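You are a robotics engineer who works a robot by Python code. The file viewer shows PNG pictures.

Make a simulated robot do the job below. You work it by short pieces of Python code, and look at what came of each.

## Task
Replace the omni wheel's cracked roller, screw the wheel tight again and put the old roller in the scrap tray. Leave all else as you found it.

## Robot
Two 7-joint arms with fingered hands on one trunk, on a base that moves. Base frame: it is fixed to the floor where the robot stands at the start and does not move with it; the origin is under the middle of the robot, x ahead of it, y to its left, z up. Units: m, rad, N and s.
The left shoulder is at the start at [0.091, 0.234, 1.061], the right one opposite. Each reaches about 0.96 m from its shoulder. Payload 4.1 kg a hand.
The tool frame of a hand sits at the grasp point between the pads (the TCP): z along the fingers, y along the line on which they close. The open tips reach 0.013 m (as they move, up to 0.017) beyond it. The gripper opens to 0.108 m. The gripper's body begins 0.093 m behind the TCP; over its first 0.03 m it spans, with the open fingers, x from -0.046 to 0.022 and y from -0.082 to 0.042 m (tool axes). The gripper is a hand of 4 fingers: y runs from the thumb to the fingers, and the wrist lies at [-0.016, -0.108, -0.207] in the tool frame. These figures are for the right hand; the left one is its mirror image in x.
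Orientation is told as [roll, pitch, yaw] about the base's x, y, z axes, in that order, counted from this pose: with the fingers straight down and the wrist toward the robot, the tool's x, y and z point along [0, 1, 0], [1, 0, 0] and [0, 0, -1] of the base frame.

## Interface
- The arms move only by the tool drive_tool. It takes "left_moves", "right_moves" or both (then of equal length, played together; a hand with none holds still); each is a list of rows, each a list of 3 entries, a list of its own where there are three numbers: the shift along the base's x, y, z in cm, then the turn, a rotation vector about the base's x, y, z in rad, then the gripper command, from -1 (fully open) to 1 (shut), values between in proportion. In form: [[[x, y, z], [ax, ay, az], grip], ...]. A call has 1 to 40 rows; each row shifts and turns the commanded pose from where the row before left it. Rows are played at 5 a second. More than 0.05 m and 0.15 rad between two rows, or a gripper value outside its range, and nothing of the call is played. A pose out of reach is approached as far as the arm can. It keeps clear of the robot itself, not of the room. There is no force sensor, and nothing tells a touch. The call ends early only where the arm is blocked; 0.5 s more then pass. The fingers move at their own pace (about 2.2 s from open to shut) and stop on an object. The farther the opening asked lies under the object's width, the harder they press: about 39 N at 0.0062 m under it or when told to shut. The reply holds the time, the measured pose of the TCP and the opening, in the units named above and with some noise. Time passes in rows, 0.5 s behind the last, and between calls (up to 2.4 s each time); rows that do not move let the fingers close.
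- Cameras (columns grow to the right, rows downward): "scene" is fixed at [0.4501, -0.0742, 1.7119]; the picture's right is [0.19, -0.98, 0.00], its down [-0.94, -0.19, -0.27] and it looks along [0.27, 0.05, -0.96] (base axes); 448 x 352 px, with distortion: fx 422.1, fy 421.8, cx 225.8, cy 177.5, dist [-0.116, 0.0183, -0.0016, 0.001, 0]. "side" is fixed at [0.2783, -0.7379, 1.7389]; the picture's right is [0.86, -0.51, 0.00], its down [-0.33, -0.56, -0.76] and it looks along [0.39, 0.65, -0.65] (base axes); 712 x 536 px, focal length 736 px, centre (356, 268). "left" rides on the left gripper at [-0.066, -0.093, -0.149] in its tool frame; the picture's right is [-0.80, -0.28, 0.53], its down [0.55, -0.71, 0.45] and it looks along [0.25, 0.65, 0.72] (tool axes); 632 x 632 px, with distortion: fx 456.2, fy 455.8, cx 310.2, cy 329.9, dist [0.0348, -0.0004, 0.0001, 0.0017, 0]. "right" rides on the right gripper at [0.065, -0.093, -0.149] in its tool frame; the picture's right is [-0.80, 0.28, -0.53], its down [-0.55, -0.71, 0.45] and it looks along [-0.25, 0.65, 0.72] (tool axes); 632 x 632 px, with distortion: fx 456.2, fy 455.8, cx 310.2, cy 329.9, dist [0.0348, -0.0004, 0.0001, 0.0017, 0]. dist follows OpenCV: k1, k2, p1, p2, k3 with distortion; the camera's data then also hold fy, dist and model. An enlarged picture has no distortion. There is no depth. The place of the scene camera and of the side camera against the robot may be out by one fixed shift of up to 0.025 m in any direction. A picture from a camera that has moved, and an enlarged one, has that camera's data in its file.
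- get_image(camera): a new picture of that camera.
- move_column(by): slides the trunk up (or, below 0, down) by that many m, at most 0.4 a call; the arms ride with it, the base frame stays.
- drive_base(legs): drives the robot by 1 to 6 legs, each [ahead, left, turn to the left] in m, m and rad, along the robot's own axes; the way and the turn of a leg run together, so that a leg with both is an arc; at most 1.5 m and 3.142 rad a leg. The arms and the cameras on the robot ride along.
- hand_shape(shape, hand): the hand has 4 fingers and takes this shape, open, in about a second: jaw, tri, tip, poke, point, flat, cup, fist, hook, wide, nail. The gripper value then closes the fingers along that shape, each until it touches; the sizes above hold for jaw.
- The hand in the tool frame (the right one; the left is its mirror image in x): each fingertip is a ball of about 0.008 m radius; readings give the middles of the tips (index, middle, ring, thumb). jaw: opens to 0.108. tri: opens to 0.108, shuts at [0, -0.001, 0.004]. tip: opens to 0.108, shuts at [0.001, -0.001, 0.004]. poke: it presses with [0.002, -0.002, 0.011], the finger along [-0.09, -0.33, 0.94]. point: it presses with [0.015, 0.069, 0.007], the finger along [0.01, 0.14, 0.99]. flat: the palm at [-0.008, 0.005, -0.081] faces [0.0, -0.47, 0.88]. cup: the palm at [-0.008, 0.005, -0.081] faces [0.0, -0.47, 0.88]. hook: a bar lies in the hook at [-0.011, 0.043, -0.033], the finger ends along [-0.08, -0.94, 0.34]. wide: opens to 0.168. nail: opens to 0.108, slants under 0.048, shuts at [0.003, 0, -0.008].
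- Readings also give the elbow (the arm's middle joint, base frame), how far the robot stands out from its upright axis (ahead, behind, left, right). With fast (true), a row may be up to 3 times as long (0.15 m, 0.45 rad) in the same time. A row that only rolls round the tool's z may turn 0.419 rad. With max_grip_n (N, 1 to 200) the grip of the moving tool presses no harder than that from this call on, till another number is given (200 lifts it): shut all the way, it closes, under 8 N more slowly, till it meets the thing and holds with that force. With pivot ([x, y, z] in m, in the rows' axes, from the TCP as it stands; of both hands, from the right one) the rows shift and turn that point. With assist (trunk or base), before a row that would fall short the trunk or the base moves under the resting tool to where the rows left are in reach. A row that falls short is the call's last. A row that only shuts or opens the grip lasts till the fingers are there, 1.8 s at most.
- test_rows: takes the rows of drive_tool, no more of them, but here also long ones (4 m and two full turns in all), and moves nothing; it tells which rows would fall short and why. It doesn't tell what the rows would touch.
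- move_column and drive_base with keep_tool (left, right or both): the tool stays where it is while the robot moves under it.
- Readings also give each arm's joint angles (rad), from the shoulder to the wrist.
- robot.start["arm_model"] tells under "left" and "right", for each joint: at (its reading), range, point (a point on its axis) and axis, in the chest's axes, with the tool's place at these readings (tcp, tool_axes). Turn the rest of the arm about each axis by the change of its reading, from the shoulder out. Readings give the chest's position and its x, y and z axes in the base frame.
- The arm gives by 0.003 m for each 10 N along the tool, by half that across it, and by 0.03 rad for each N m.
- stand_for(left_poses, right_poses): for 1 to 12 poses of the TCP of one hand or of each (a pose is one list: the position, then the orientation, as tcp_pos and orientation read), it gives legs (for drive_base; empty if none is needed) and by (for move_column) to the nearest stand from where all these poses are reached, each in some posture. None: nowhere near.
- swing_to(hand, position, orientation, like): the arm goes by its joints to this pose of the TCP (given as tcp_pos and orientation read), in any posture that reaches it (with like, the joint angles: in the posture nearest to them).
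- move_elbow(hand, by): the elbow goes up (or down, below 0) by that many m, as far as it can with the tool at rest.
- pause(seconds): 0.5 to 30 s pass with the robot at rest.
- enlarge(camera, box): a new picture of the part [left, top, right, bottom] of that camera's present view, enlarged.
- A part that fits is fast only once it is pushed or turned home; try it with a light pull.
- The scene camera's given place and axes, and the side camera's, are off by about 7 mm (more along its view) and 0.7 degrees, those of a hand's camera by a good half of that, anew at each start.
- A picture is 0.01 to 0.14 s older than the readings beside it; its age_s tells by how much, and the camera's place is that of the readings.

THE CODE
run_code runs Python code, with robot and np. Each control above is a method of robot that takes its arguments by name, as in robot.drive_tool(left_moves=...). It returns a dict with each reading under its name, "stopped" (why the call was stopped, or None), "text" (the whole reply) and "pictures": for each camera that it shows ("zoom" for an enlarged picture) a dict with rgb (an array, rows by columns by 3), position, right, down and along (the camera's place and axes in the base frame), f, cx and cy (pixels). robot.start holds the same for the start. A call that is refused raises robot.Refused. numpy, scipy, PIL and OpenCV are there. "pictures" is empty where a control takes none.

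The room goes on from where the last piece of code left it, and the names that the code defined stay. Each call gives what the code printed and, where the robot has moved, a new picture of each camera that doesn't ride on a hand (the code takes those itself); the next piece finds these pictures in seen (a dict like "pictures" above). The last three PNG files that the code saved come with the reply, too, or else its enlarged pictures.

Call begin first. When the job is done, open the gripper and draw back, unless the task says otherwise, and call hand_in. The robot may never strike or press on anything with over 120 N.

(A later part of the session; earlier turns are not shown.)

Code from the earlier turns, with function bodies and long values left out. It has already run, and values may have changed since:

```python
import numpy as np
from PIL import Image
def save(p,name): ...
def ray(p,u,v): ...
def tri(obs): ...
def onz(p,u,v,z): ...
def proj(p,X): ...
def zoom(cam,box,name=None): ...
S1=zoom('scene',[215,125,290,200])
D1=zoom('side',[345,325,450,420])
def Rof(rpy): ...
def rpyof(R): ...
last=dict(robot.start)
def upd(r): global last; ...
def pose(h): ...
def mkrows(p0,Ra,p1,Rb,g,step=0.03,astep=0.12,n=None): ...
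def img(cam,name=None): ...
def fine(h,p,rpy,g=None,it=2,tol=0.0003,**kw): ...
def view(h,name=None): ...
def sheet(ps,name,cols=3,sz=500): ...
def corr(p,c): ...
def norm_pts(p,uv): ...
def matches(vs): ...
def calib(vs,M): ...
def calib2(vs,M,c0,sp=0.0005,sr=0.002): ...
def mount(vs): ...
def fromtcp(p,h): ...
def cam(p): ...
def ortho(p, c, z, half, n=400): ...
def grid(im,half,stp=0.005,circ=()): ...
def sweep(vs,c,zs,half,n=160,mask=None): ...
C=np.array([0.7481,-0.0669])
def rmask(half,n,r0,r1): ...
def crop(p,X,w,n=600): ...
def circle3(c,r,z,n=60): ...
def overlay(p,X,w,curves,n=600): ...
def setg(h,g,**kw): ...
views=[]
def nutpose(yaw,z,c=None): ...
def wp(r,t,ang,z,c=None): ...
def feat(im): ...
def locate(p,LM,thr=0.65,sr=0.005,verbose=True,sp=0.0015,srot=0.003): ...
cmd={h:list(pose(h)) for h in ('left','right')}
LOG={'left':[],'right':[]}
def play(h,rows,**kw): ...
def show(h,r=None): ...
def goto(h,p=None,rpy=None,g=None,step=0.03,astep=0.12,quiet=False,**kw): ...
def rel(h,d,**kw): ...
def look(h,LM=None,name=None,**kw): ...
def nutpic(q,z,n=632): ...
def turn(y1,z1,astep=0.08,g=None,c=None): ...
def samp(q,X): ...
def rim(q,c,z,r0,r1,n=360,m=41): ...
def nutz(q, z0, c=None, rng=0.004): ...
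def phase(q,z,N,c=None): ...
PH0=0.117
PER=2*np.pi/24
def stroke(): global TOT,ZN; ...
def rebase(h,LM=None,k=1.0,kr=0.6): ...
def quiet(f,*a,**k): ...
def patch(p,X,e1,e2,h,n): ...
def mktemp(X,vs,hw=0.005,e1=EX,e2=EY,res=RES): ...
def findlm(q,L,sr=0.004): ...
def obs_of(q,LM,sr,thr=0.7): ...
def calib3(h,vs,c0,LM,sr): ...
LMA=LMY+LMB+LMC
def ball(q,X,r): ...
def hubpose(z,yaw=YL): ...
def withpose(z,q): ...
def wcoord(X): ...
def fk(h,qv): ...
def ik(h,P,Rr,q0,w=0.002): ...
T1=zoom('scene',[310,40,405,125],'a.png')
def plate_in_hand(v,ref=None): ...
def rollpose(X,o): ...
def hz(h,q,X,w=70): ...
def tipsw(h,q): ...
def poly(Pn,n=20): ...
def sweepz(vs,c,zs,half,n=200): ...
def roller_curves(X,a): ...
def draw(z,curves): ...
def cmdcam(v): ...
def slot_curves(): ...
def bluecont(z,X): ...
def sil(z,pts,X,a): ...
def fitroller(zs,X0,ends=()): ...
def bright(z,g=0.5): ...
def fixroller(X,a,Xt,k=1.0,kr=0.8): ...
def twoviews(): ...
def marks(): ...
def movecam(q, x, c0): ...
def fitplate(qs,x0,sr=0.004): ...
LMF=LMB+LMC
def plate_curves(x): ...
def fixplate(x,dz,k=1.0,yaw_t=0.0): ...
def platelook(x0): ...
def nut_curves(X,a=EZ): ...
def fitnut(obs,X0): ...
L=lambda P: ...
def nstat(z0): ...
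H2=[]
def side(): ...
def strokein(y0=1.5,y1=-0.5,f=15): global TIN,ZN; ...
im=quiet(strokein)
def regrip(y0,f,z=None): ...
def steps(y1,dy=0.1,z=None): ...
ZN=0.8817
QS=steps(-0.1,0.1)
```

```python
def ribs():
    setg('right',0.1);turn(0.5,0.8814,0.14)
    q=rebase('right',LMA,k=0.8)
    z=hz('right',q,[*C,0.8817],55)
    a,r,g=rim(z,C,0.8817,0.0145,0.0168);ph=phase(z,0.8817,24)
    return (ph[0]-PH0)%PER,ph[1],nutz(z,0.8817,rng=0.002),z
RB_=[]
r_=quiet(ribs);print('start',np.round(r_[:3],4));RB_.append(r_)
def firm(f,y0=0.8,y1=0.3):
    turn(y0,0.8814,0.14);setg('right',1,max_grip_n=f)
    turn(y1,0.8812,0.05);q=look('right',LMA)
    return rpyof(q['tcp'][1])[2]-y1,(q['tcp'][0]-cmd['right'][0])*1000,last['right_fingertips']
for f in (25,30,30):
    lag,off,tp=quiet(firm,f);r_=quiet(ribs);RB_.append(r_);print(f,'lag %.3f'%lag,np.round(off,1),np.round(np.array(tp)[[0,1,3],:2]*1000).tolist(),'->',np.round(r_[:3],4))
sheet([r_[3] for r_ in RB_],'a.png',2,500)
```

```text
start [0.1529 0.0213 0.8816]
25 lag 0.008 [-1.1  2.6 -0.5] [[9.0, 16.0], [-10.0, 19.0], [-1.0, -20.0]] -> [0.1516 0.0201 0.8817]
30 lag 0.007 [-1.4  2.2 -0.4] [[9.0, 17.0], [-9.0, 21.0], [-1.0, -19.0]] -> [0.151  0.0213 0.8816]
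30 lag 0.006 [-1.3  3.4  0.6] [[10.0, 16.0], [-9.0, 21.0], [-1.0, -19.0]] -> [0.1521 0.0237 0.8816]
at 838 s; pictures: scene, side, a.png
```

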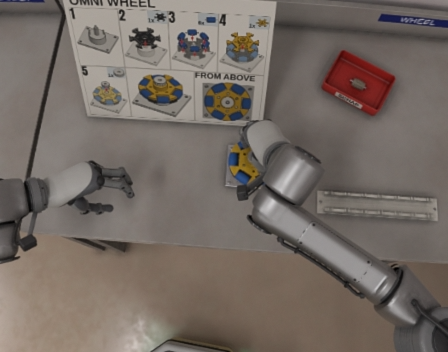

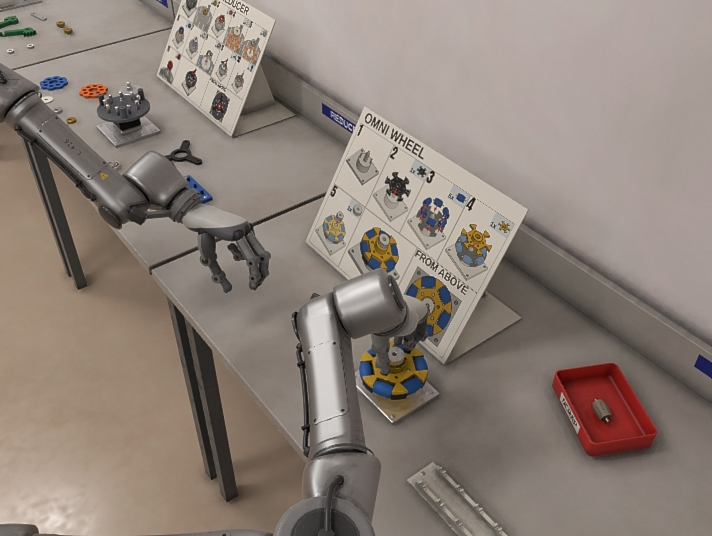

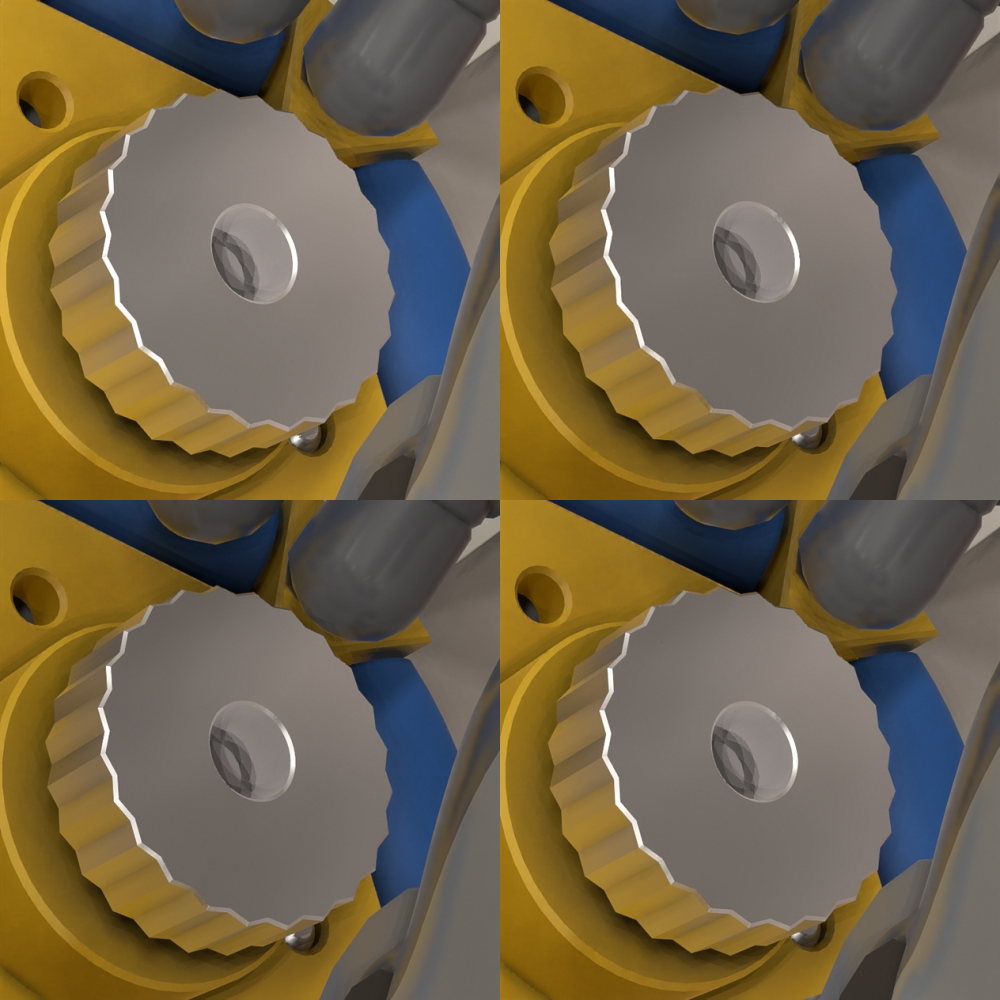

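```python
quiet(turn,0.9,0.8812,0.14);setg('right',1,max_grip_n=200)
QS=steps(0.1,0.1,z=0.8812)
r_=quiet(ribs);RB_.append(r_);print(np.round(r_[:3],4))
sheet([RB_[-2][3],RB_[-1][3]],'a.png',2,600)
```

```text
cmd 0.90 yaw 0.905 z 0.8813 phase 0.172 (0.014) ph-yaw 0.169 off [-0.2 -0.6 -0.2] [[10.0, 18.0], [-17.0, 14.0], [-1.0, -19.0]]
cmd 0.80 yaw 0.795 z 0.8813 phase 0.165 (0.029) ph-yaw 0.011 off [ 3.8 -4.2 -0.3] [[20.0, 16.0], [-12.0, 15.0], [-0.0, -19.0]]
cmd 0.70 yaw 0.704 z 0.8814 phase 0.138 (0.019) ph-yaw 0.074 off [ 3.9 -4.9  0.2] [[4.0, 22.0], [-10.0, 14.0], [-1.0, -19.0]]
cmd 0.60 yaw 0.605 z 0.8814 phase 0.155 (0.016) ph-yaw 0.191 off [ 4.6 -5.9 -0. ] [[6.0, 20.0], [-8.0, 15.0], [-1.0, -19.0]]
cmd 0.50 yaw 0.506 z 0.8813 phase 0.180 (0.013) ph-yaw 0.053 off [ 4.5 -7.7 -0.3] [[6.0, 20.0], [-10.0, 10.0], [-1.0, -18.0]]
cmd 0.40 yaw 0.398 z 0.8815 phase 0.170 (0.018) ph-yaw 0.151 off [  2.9 -12.   -0.7] [[10.0, 23.0], [-11.0, -3.0], [-0.0, -14.0]]
cmd 0.30 yaw 0.301 z 0.8815 phase 0.146 (0.017) ph-yaw 0.224 off [  2.9 -13.4  -0.7] [[12.0, 22.0], [-11.0, -3.0], [-0.0, -14.0]]
cmd 0.20 yaw 0.200 z 0.8815 phase 0.160 (0.026) ph-yaw 0.077 off [  2.4 -15.4  -1. ] [[10.0, 20.0], [-11.0, -3.0], [0.0, -13.0]]
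cmd 0.10 yaw 0.101 z 0.8815 phase 0.159 (0.025) ph-yaw 0.174 off [  1.4 -16.7  -1.3] [[12.0, 20.0], [-11.0, -3.0], [1.0, -13.0]]
[0.1556 0.022  0.8817]
at 857 s; pictures: scene, side, a.png
```

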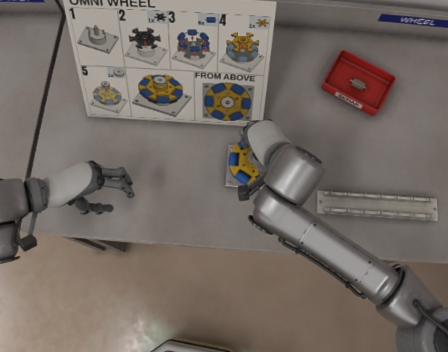

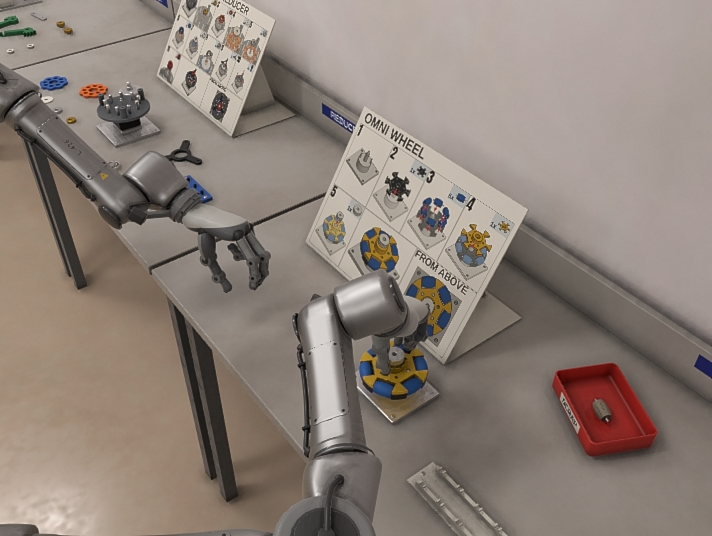

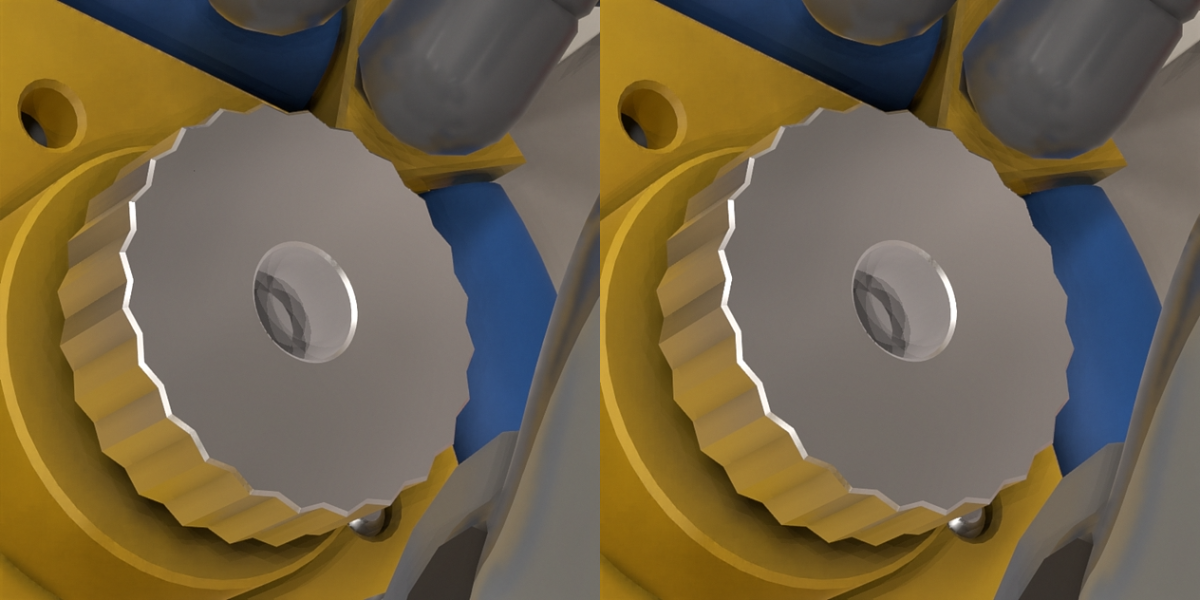

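```python
v=views[-1];qq=locate(v,LMA,verbose=False);print('offset left after release mm',(qq['tcp'][0]-v['cmd'][0])*1000)
print([np.round(l[:3]*1000,1).tolist() for l in LOG['right'][-4:]])
setg('right',0.0)
rel('right',[0,0,0.05],step=0.008)
goto('right',[0.71,-0.12,0.93],[0,-0.35,0.3]);qr=look('right',LMF)
goto('left',[0.63,0.06,0.89],[-0.4,-0.4,-0.45],step=0.02);ql=look('left',LMF)
x=fitplate([qr,ql],np.zeros(6),0.003);print('nut top',nutz(locate(views[-2],LMA),0.8817))
sheet([hz('right',qr,[*C,0.855],130),hz('left',ql,[*C,0.855],90)],'a.png',2,700)
```

```text
offset left after release mm [ 0.2495 -0.979   0.5763]
[[2.7, -15.4, -1.5], [2.2, -15.3, -0.4], [-0.3, -0.3, -0.5], [0.7, -0.2, -0.3]]
right t 860.4 cmd [ 0.7476 -0.0675  0.9319] [0.001  0.0016 0.5002] read-cmd [-1.1  0.7 -3.   1.6 -0.9 -0.2] open 0.0529
right t 861.7 cmd [ 0.71 -0.12  0.93] [-0.   -0.35  0.3 ] read-cmd [-0.4 -0.2  0.5  7.7 -6.   1.1] open 0.0529
   true-cmd [-1.16 -0.35 -0.24] [ 4.5 -2.2  1.8] true-read [-0.96 -0.45 -0.34]
left t 864.1 cmd [0.63 0.06 0.89] [-0.4  -0.4  -0.45] read-cmd [-1.5 -1.3  1.3  0.9  1.8 -0. ] open 0.0403
   true-cmd [-1.78 -1.38  1.92] [ 1.   1.2 -0.3] true-read [-0.28  0.12  0.52]
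plate shift mm [ 0.28  0.11 -0.38] rot mrad [0.3 2.2 5.7] [19, 13] med 0.2
loc n 84 med px 0.07 true-read mm [-0.9039 -0.4242 -0.2639] mrad [-0.6849  1.8256  1.3659] true [ 0.7089 -0.1203  0.9298] [ 0.0039 -0.3531  0.3004]
nut top 0.8816999999999996
at 865 s; pictures: scene, side, a.png
```

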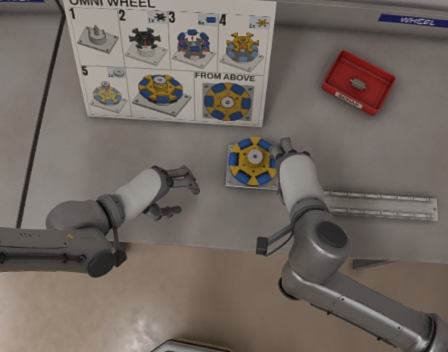

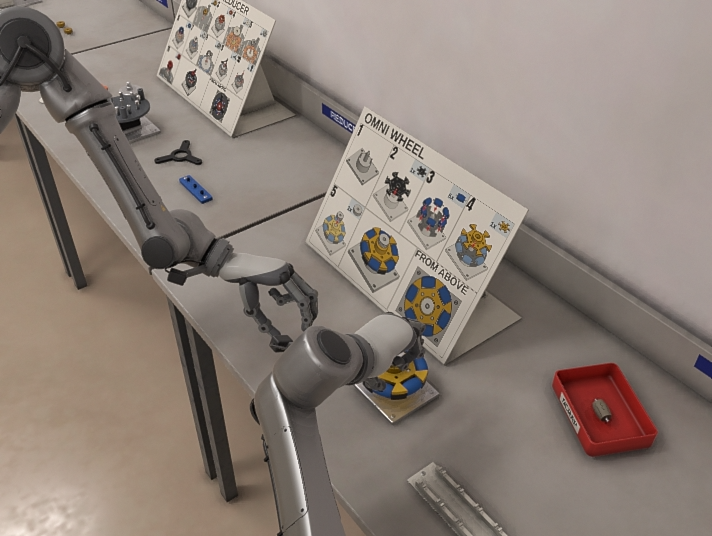

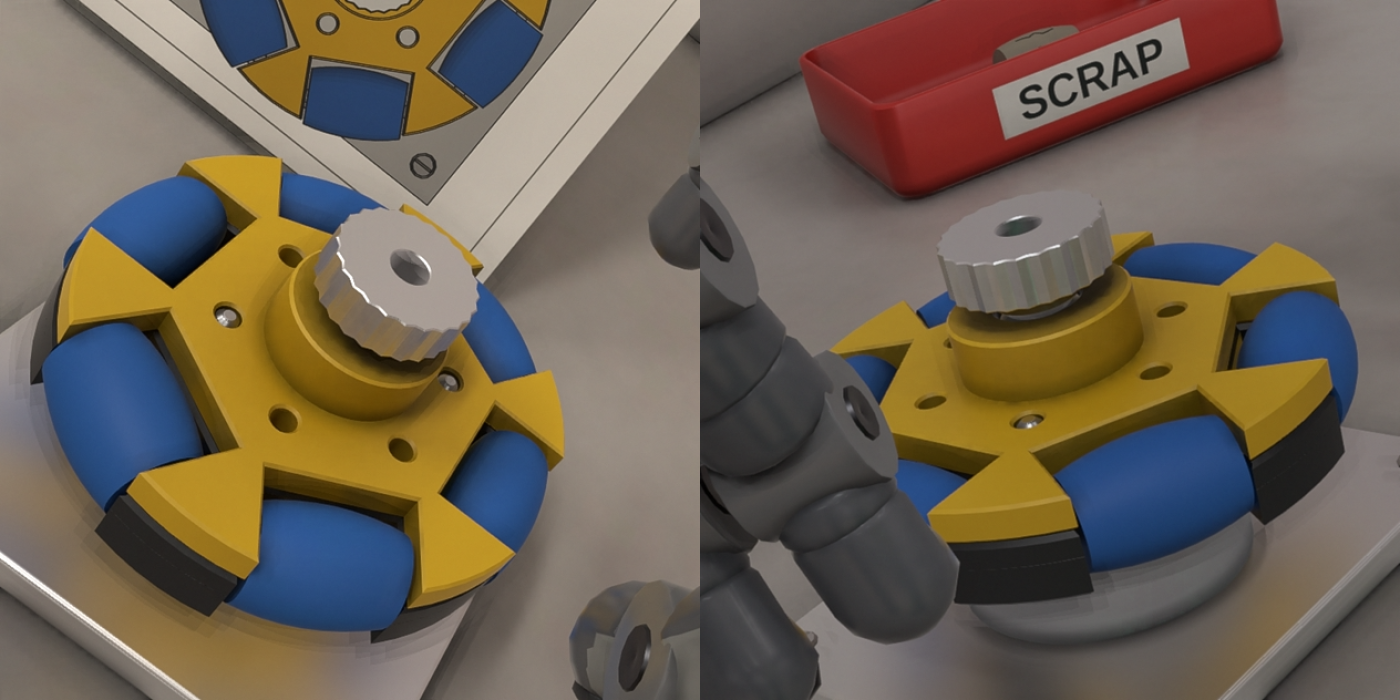

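```python
goto('left',[0.58,0.16,0.97],[-0.1,-0.2,-0.3],step=0.025)
goto('left',[0.56,0.30,1.02],[0,0,0],g=-1,step=0.025)
goto('right',[0.68,-0.18,1.0],[0,-0.2,0.2],step=0.025)
goto('right',[0.58,-0.40,1.04],[0,-0.2,0.2],g=-1,step=0.025)
upd(robot.hand_shape(shape='jaw',hand='right'));upd(robot.hand_shape(shape='jaw',hand='left'))
upd(robot.pause(seconds=2));print(last['left_opening'],last['right_opening'])
D3=zoom('side',[345,325,450,420]);S3=zoom('scene',[215,125,290,200]);T3=zoom('scene',[310,40,405,125])
Image.fromarray(np.hstack([D1['rgb'],D3['rgb']]).astype(np.uint8)).save('a.png')
Image.fromarray(np.vstack([np.hstack([S1['rgb'],S3['rgb']]),np.hstack([T1['rgb'],T3['rgb']])]).astype(np.uint8)).save('b.png')
```

```text
left t 866.5 cmd [0.58 0.16 0.97] [-0.1 -0.2 -0.3] read-cmd [  24.   -50.1  -41.2 -188.2  -34.5 -140.5] open 0.0403
left t 867.2 cmd [0.56 0.3  1.02] [-0.  0.  0.] read-cmd [  44.9 -186.4  -89.5 -323.4 -239.7 -429.9] open 0.0604
right t 869.3 cmd [ 0.68 -0.18  1.  ] [-0.  -0.2  0.2] read-cmd [ 0.1 -0.3 -1.8  4.1 -5.3  4.6] open 0.0529
right t 871.9 cmd [ 0.58 -0.4   1.04] [-0.  -0.2  0.2] read-cmd [-1.4  0.6 -1.8  6.  -4.9  5. ] open 0.1056
0.1053 0.1056
at 876 s; pictures: scene, side, a.png, b.png
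```

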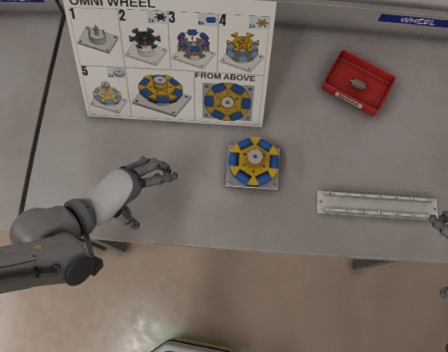

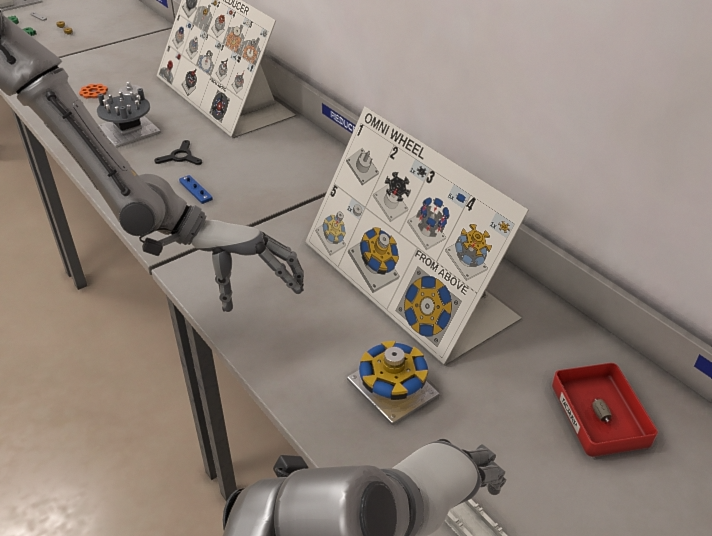

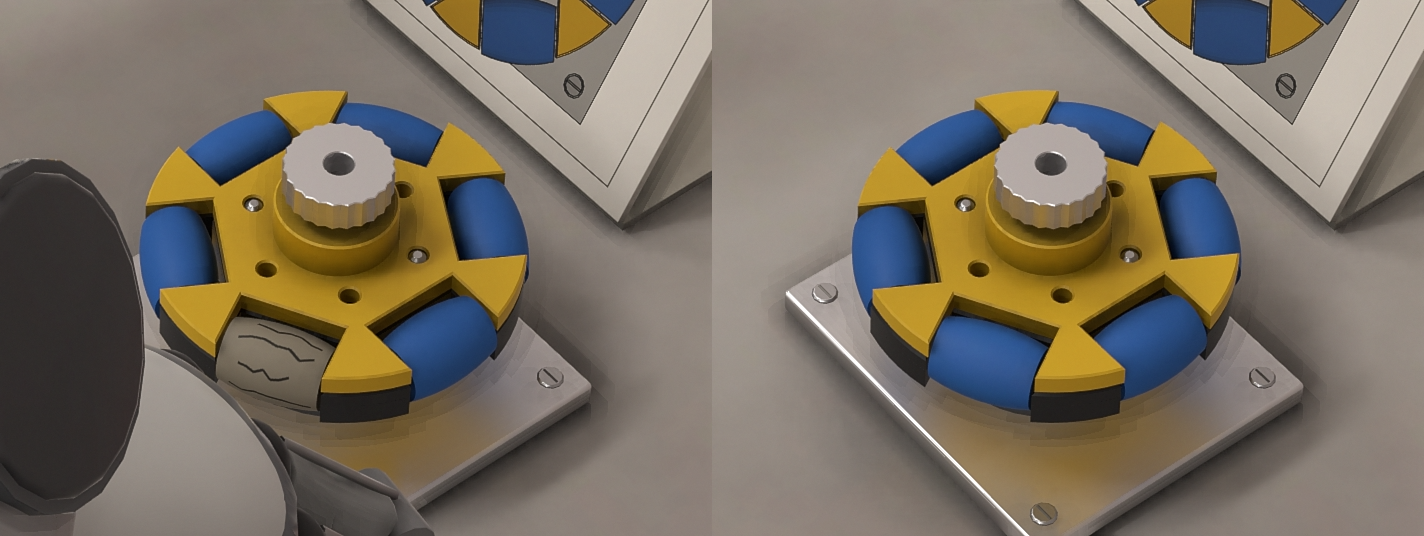

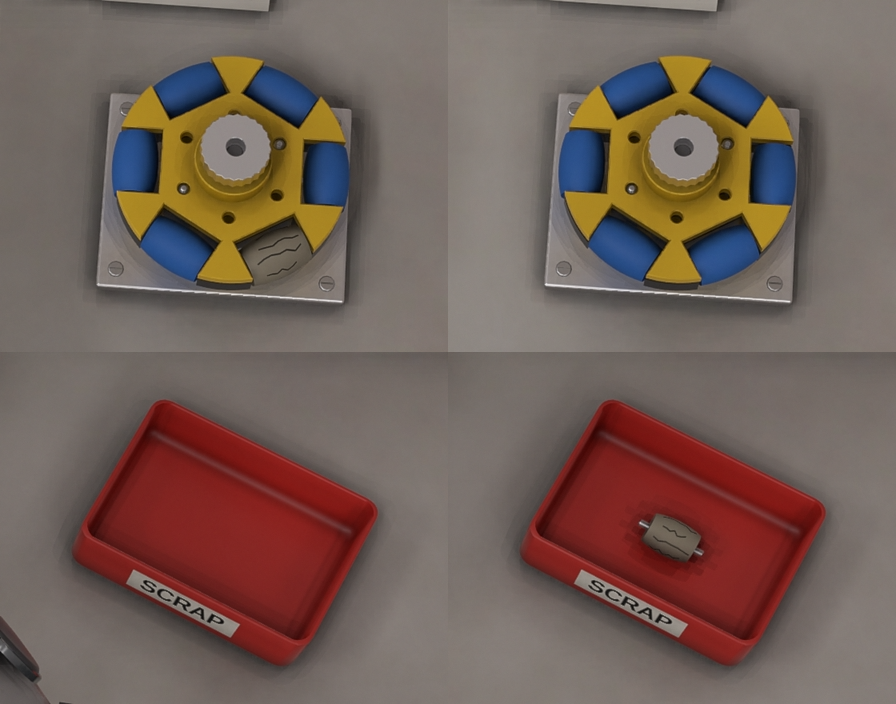

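```python
print(last['left_tcp_pos'],last['left_orientation'],last['left_joint angles'],last['left_elbow'])
cmd['left']=list(pose('left'));P,R=cmd['left']
for d in ([-0.02,0.14,0.08],[0,0,0.1],[-0.05,0.05,0.05]):
    print(d,robot.test_rows(left_moves=mkrows(P,R,P+d,R,-1))['text'][:420])
```

```text
[0.6056, 0.1132, 0.9308] [-0.276, -0.3, -0.394] [2.435, 0.873, -2.555, 2.217, 2.878, 0.417, -0.124] [0.3169, 0.3449, 1.3663]
[-0.02, 0.14, 0.08] left hand would fall short: row 2, 4, 5, 6 (row 2: joint 3, 5 at its end (1 is at the shoulder); short by 0.019 m and 0.017 rad; another posture of the arm reaches the last pose; with assist the robot looks for a place from which the rows are in reach)
left fingertips at the last pose, as now bent (base frame): [[0.635, 0.221, 1.027], [0.644, 0.237, 1.022], [0.652, 0.253, 1.021], [0.534, 0.28, 0.989]]
[0, 0, 0.1] left hand would fall short: row 3 (row 3: joint 3, 5 at its end (1 is at the shoulder); short by 0.025 m and 0.017 rad; another posture of the arm reaches the last pose; with assist the robot looks for a place from which the rows are in reach)
left fingertips at the last pose, as now bent (base frame): [[0.655, 0.081, 1.047], [0.664, 0.097, 1.042], [0.672, 0.114, 1.042], [0.554, 0.14, 1.009]]
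[-0.05, 0.05, 0.05] left hand would fall short: row 1, 2, 3 (row 1: joint 3, 5 at its end (1 is at the shoulder); short by 0.012 m and 0.017 rad; another posture of the arm reaches the last pose; with assist the robot looks for a place from which the rows are in reach)
left fingertips at the last pose, as now bent (base frame): [[0.605, 0.131, 0.997], [0.613, 0.147, 0.992], [0.622, 0.164, 0.992], [0.504, 0.19, 0.959]]
at 876 s; pictures: scene, side
```

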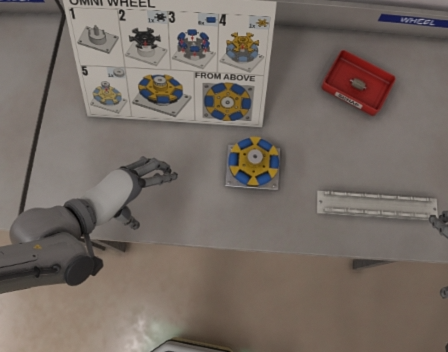

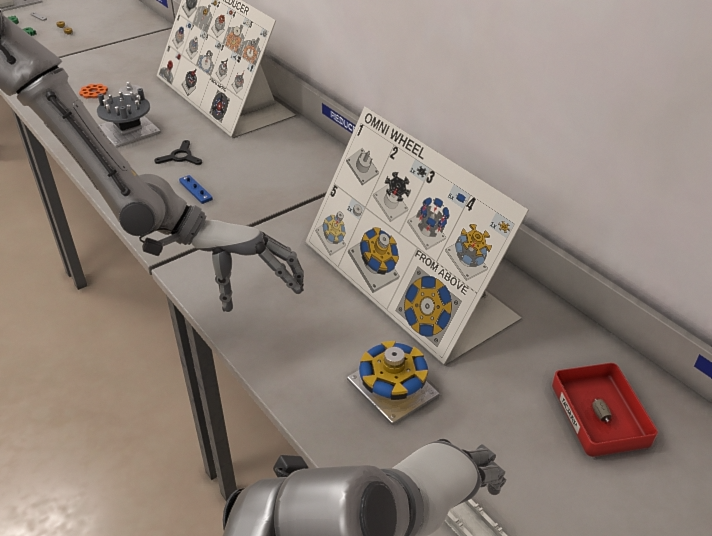

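```python
r=upd(robot.move_column(by=0.08));print(r['stopped'],r['left_tcp_pos'],r['right_tcp_pos'],r['left_opening'],r['right_opening'])
```

```text
None [0.6067, 0.1124, 1.0089] [0.5785, -0.4003, 1.1175] 0.1053 0.1056
at 877 s; pictures: scene, side
```

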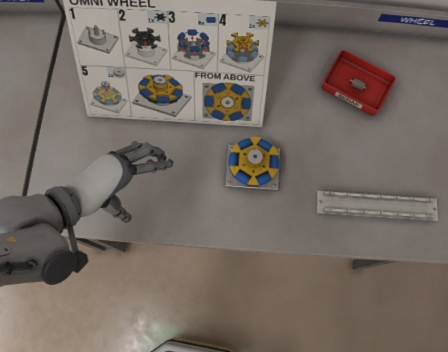

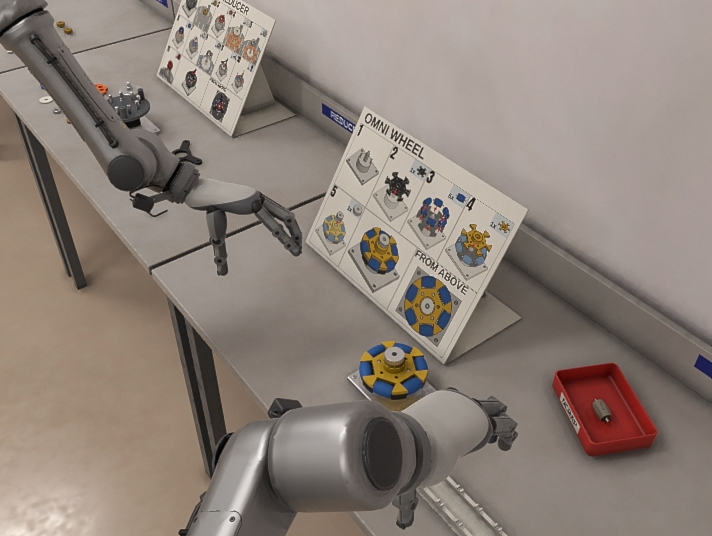

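Request:
hand_in()

```text
Handed in.
```

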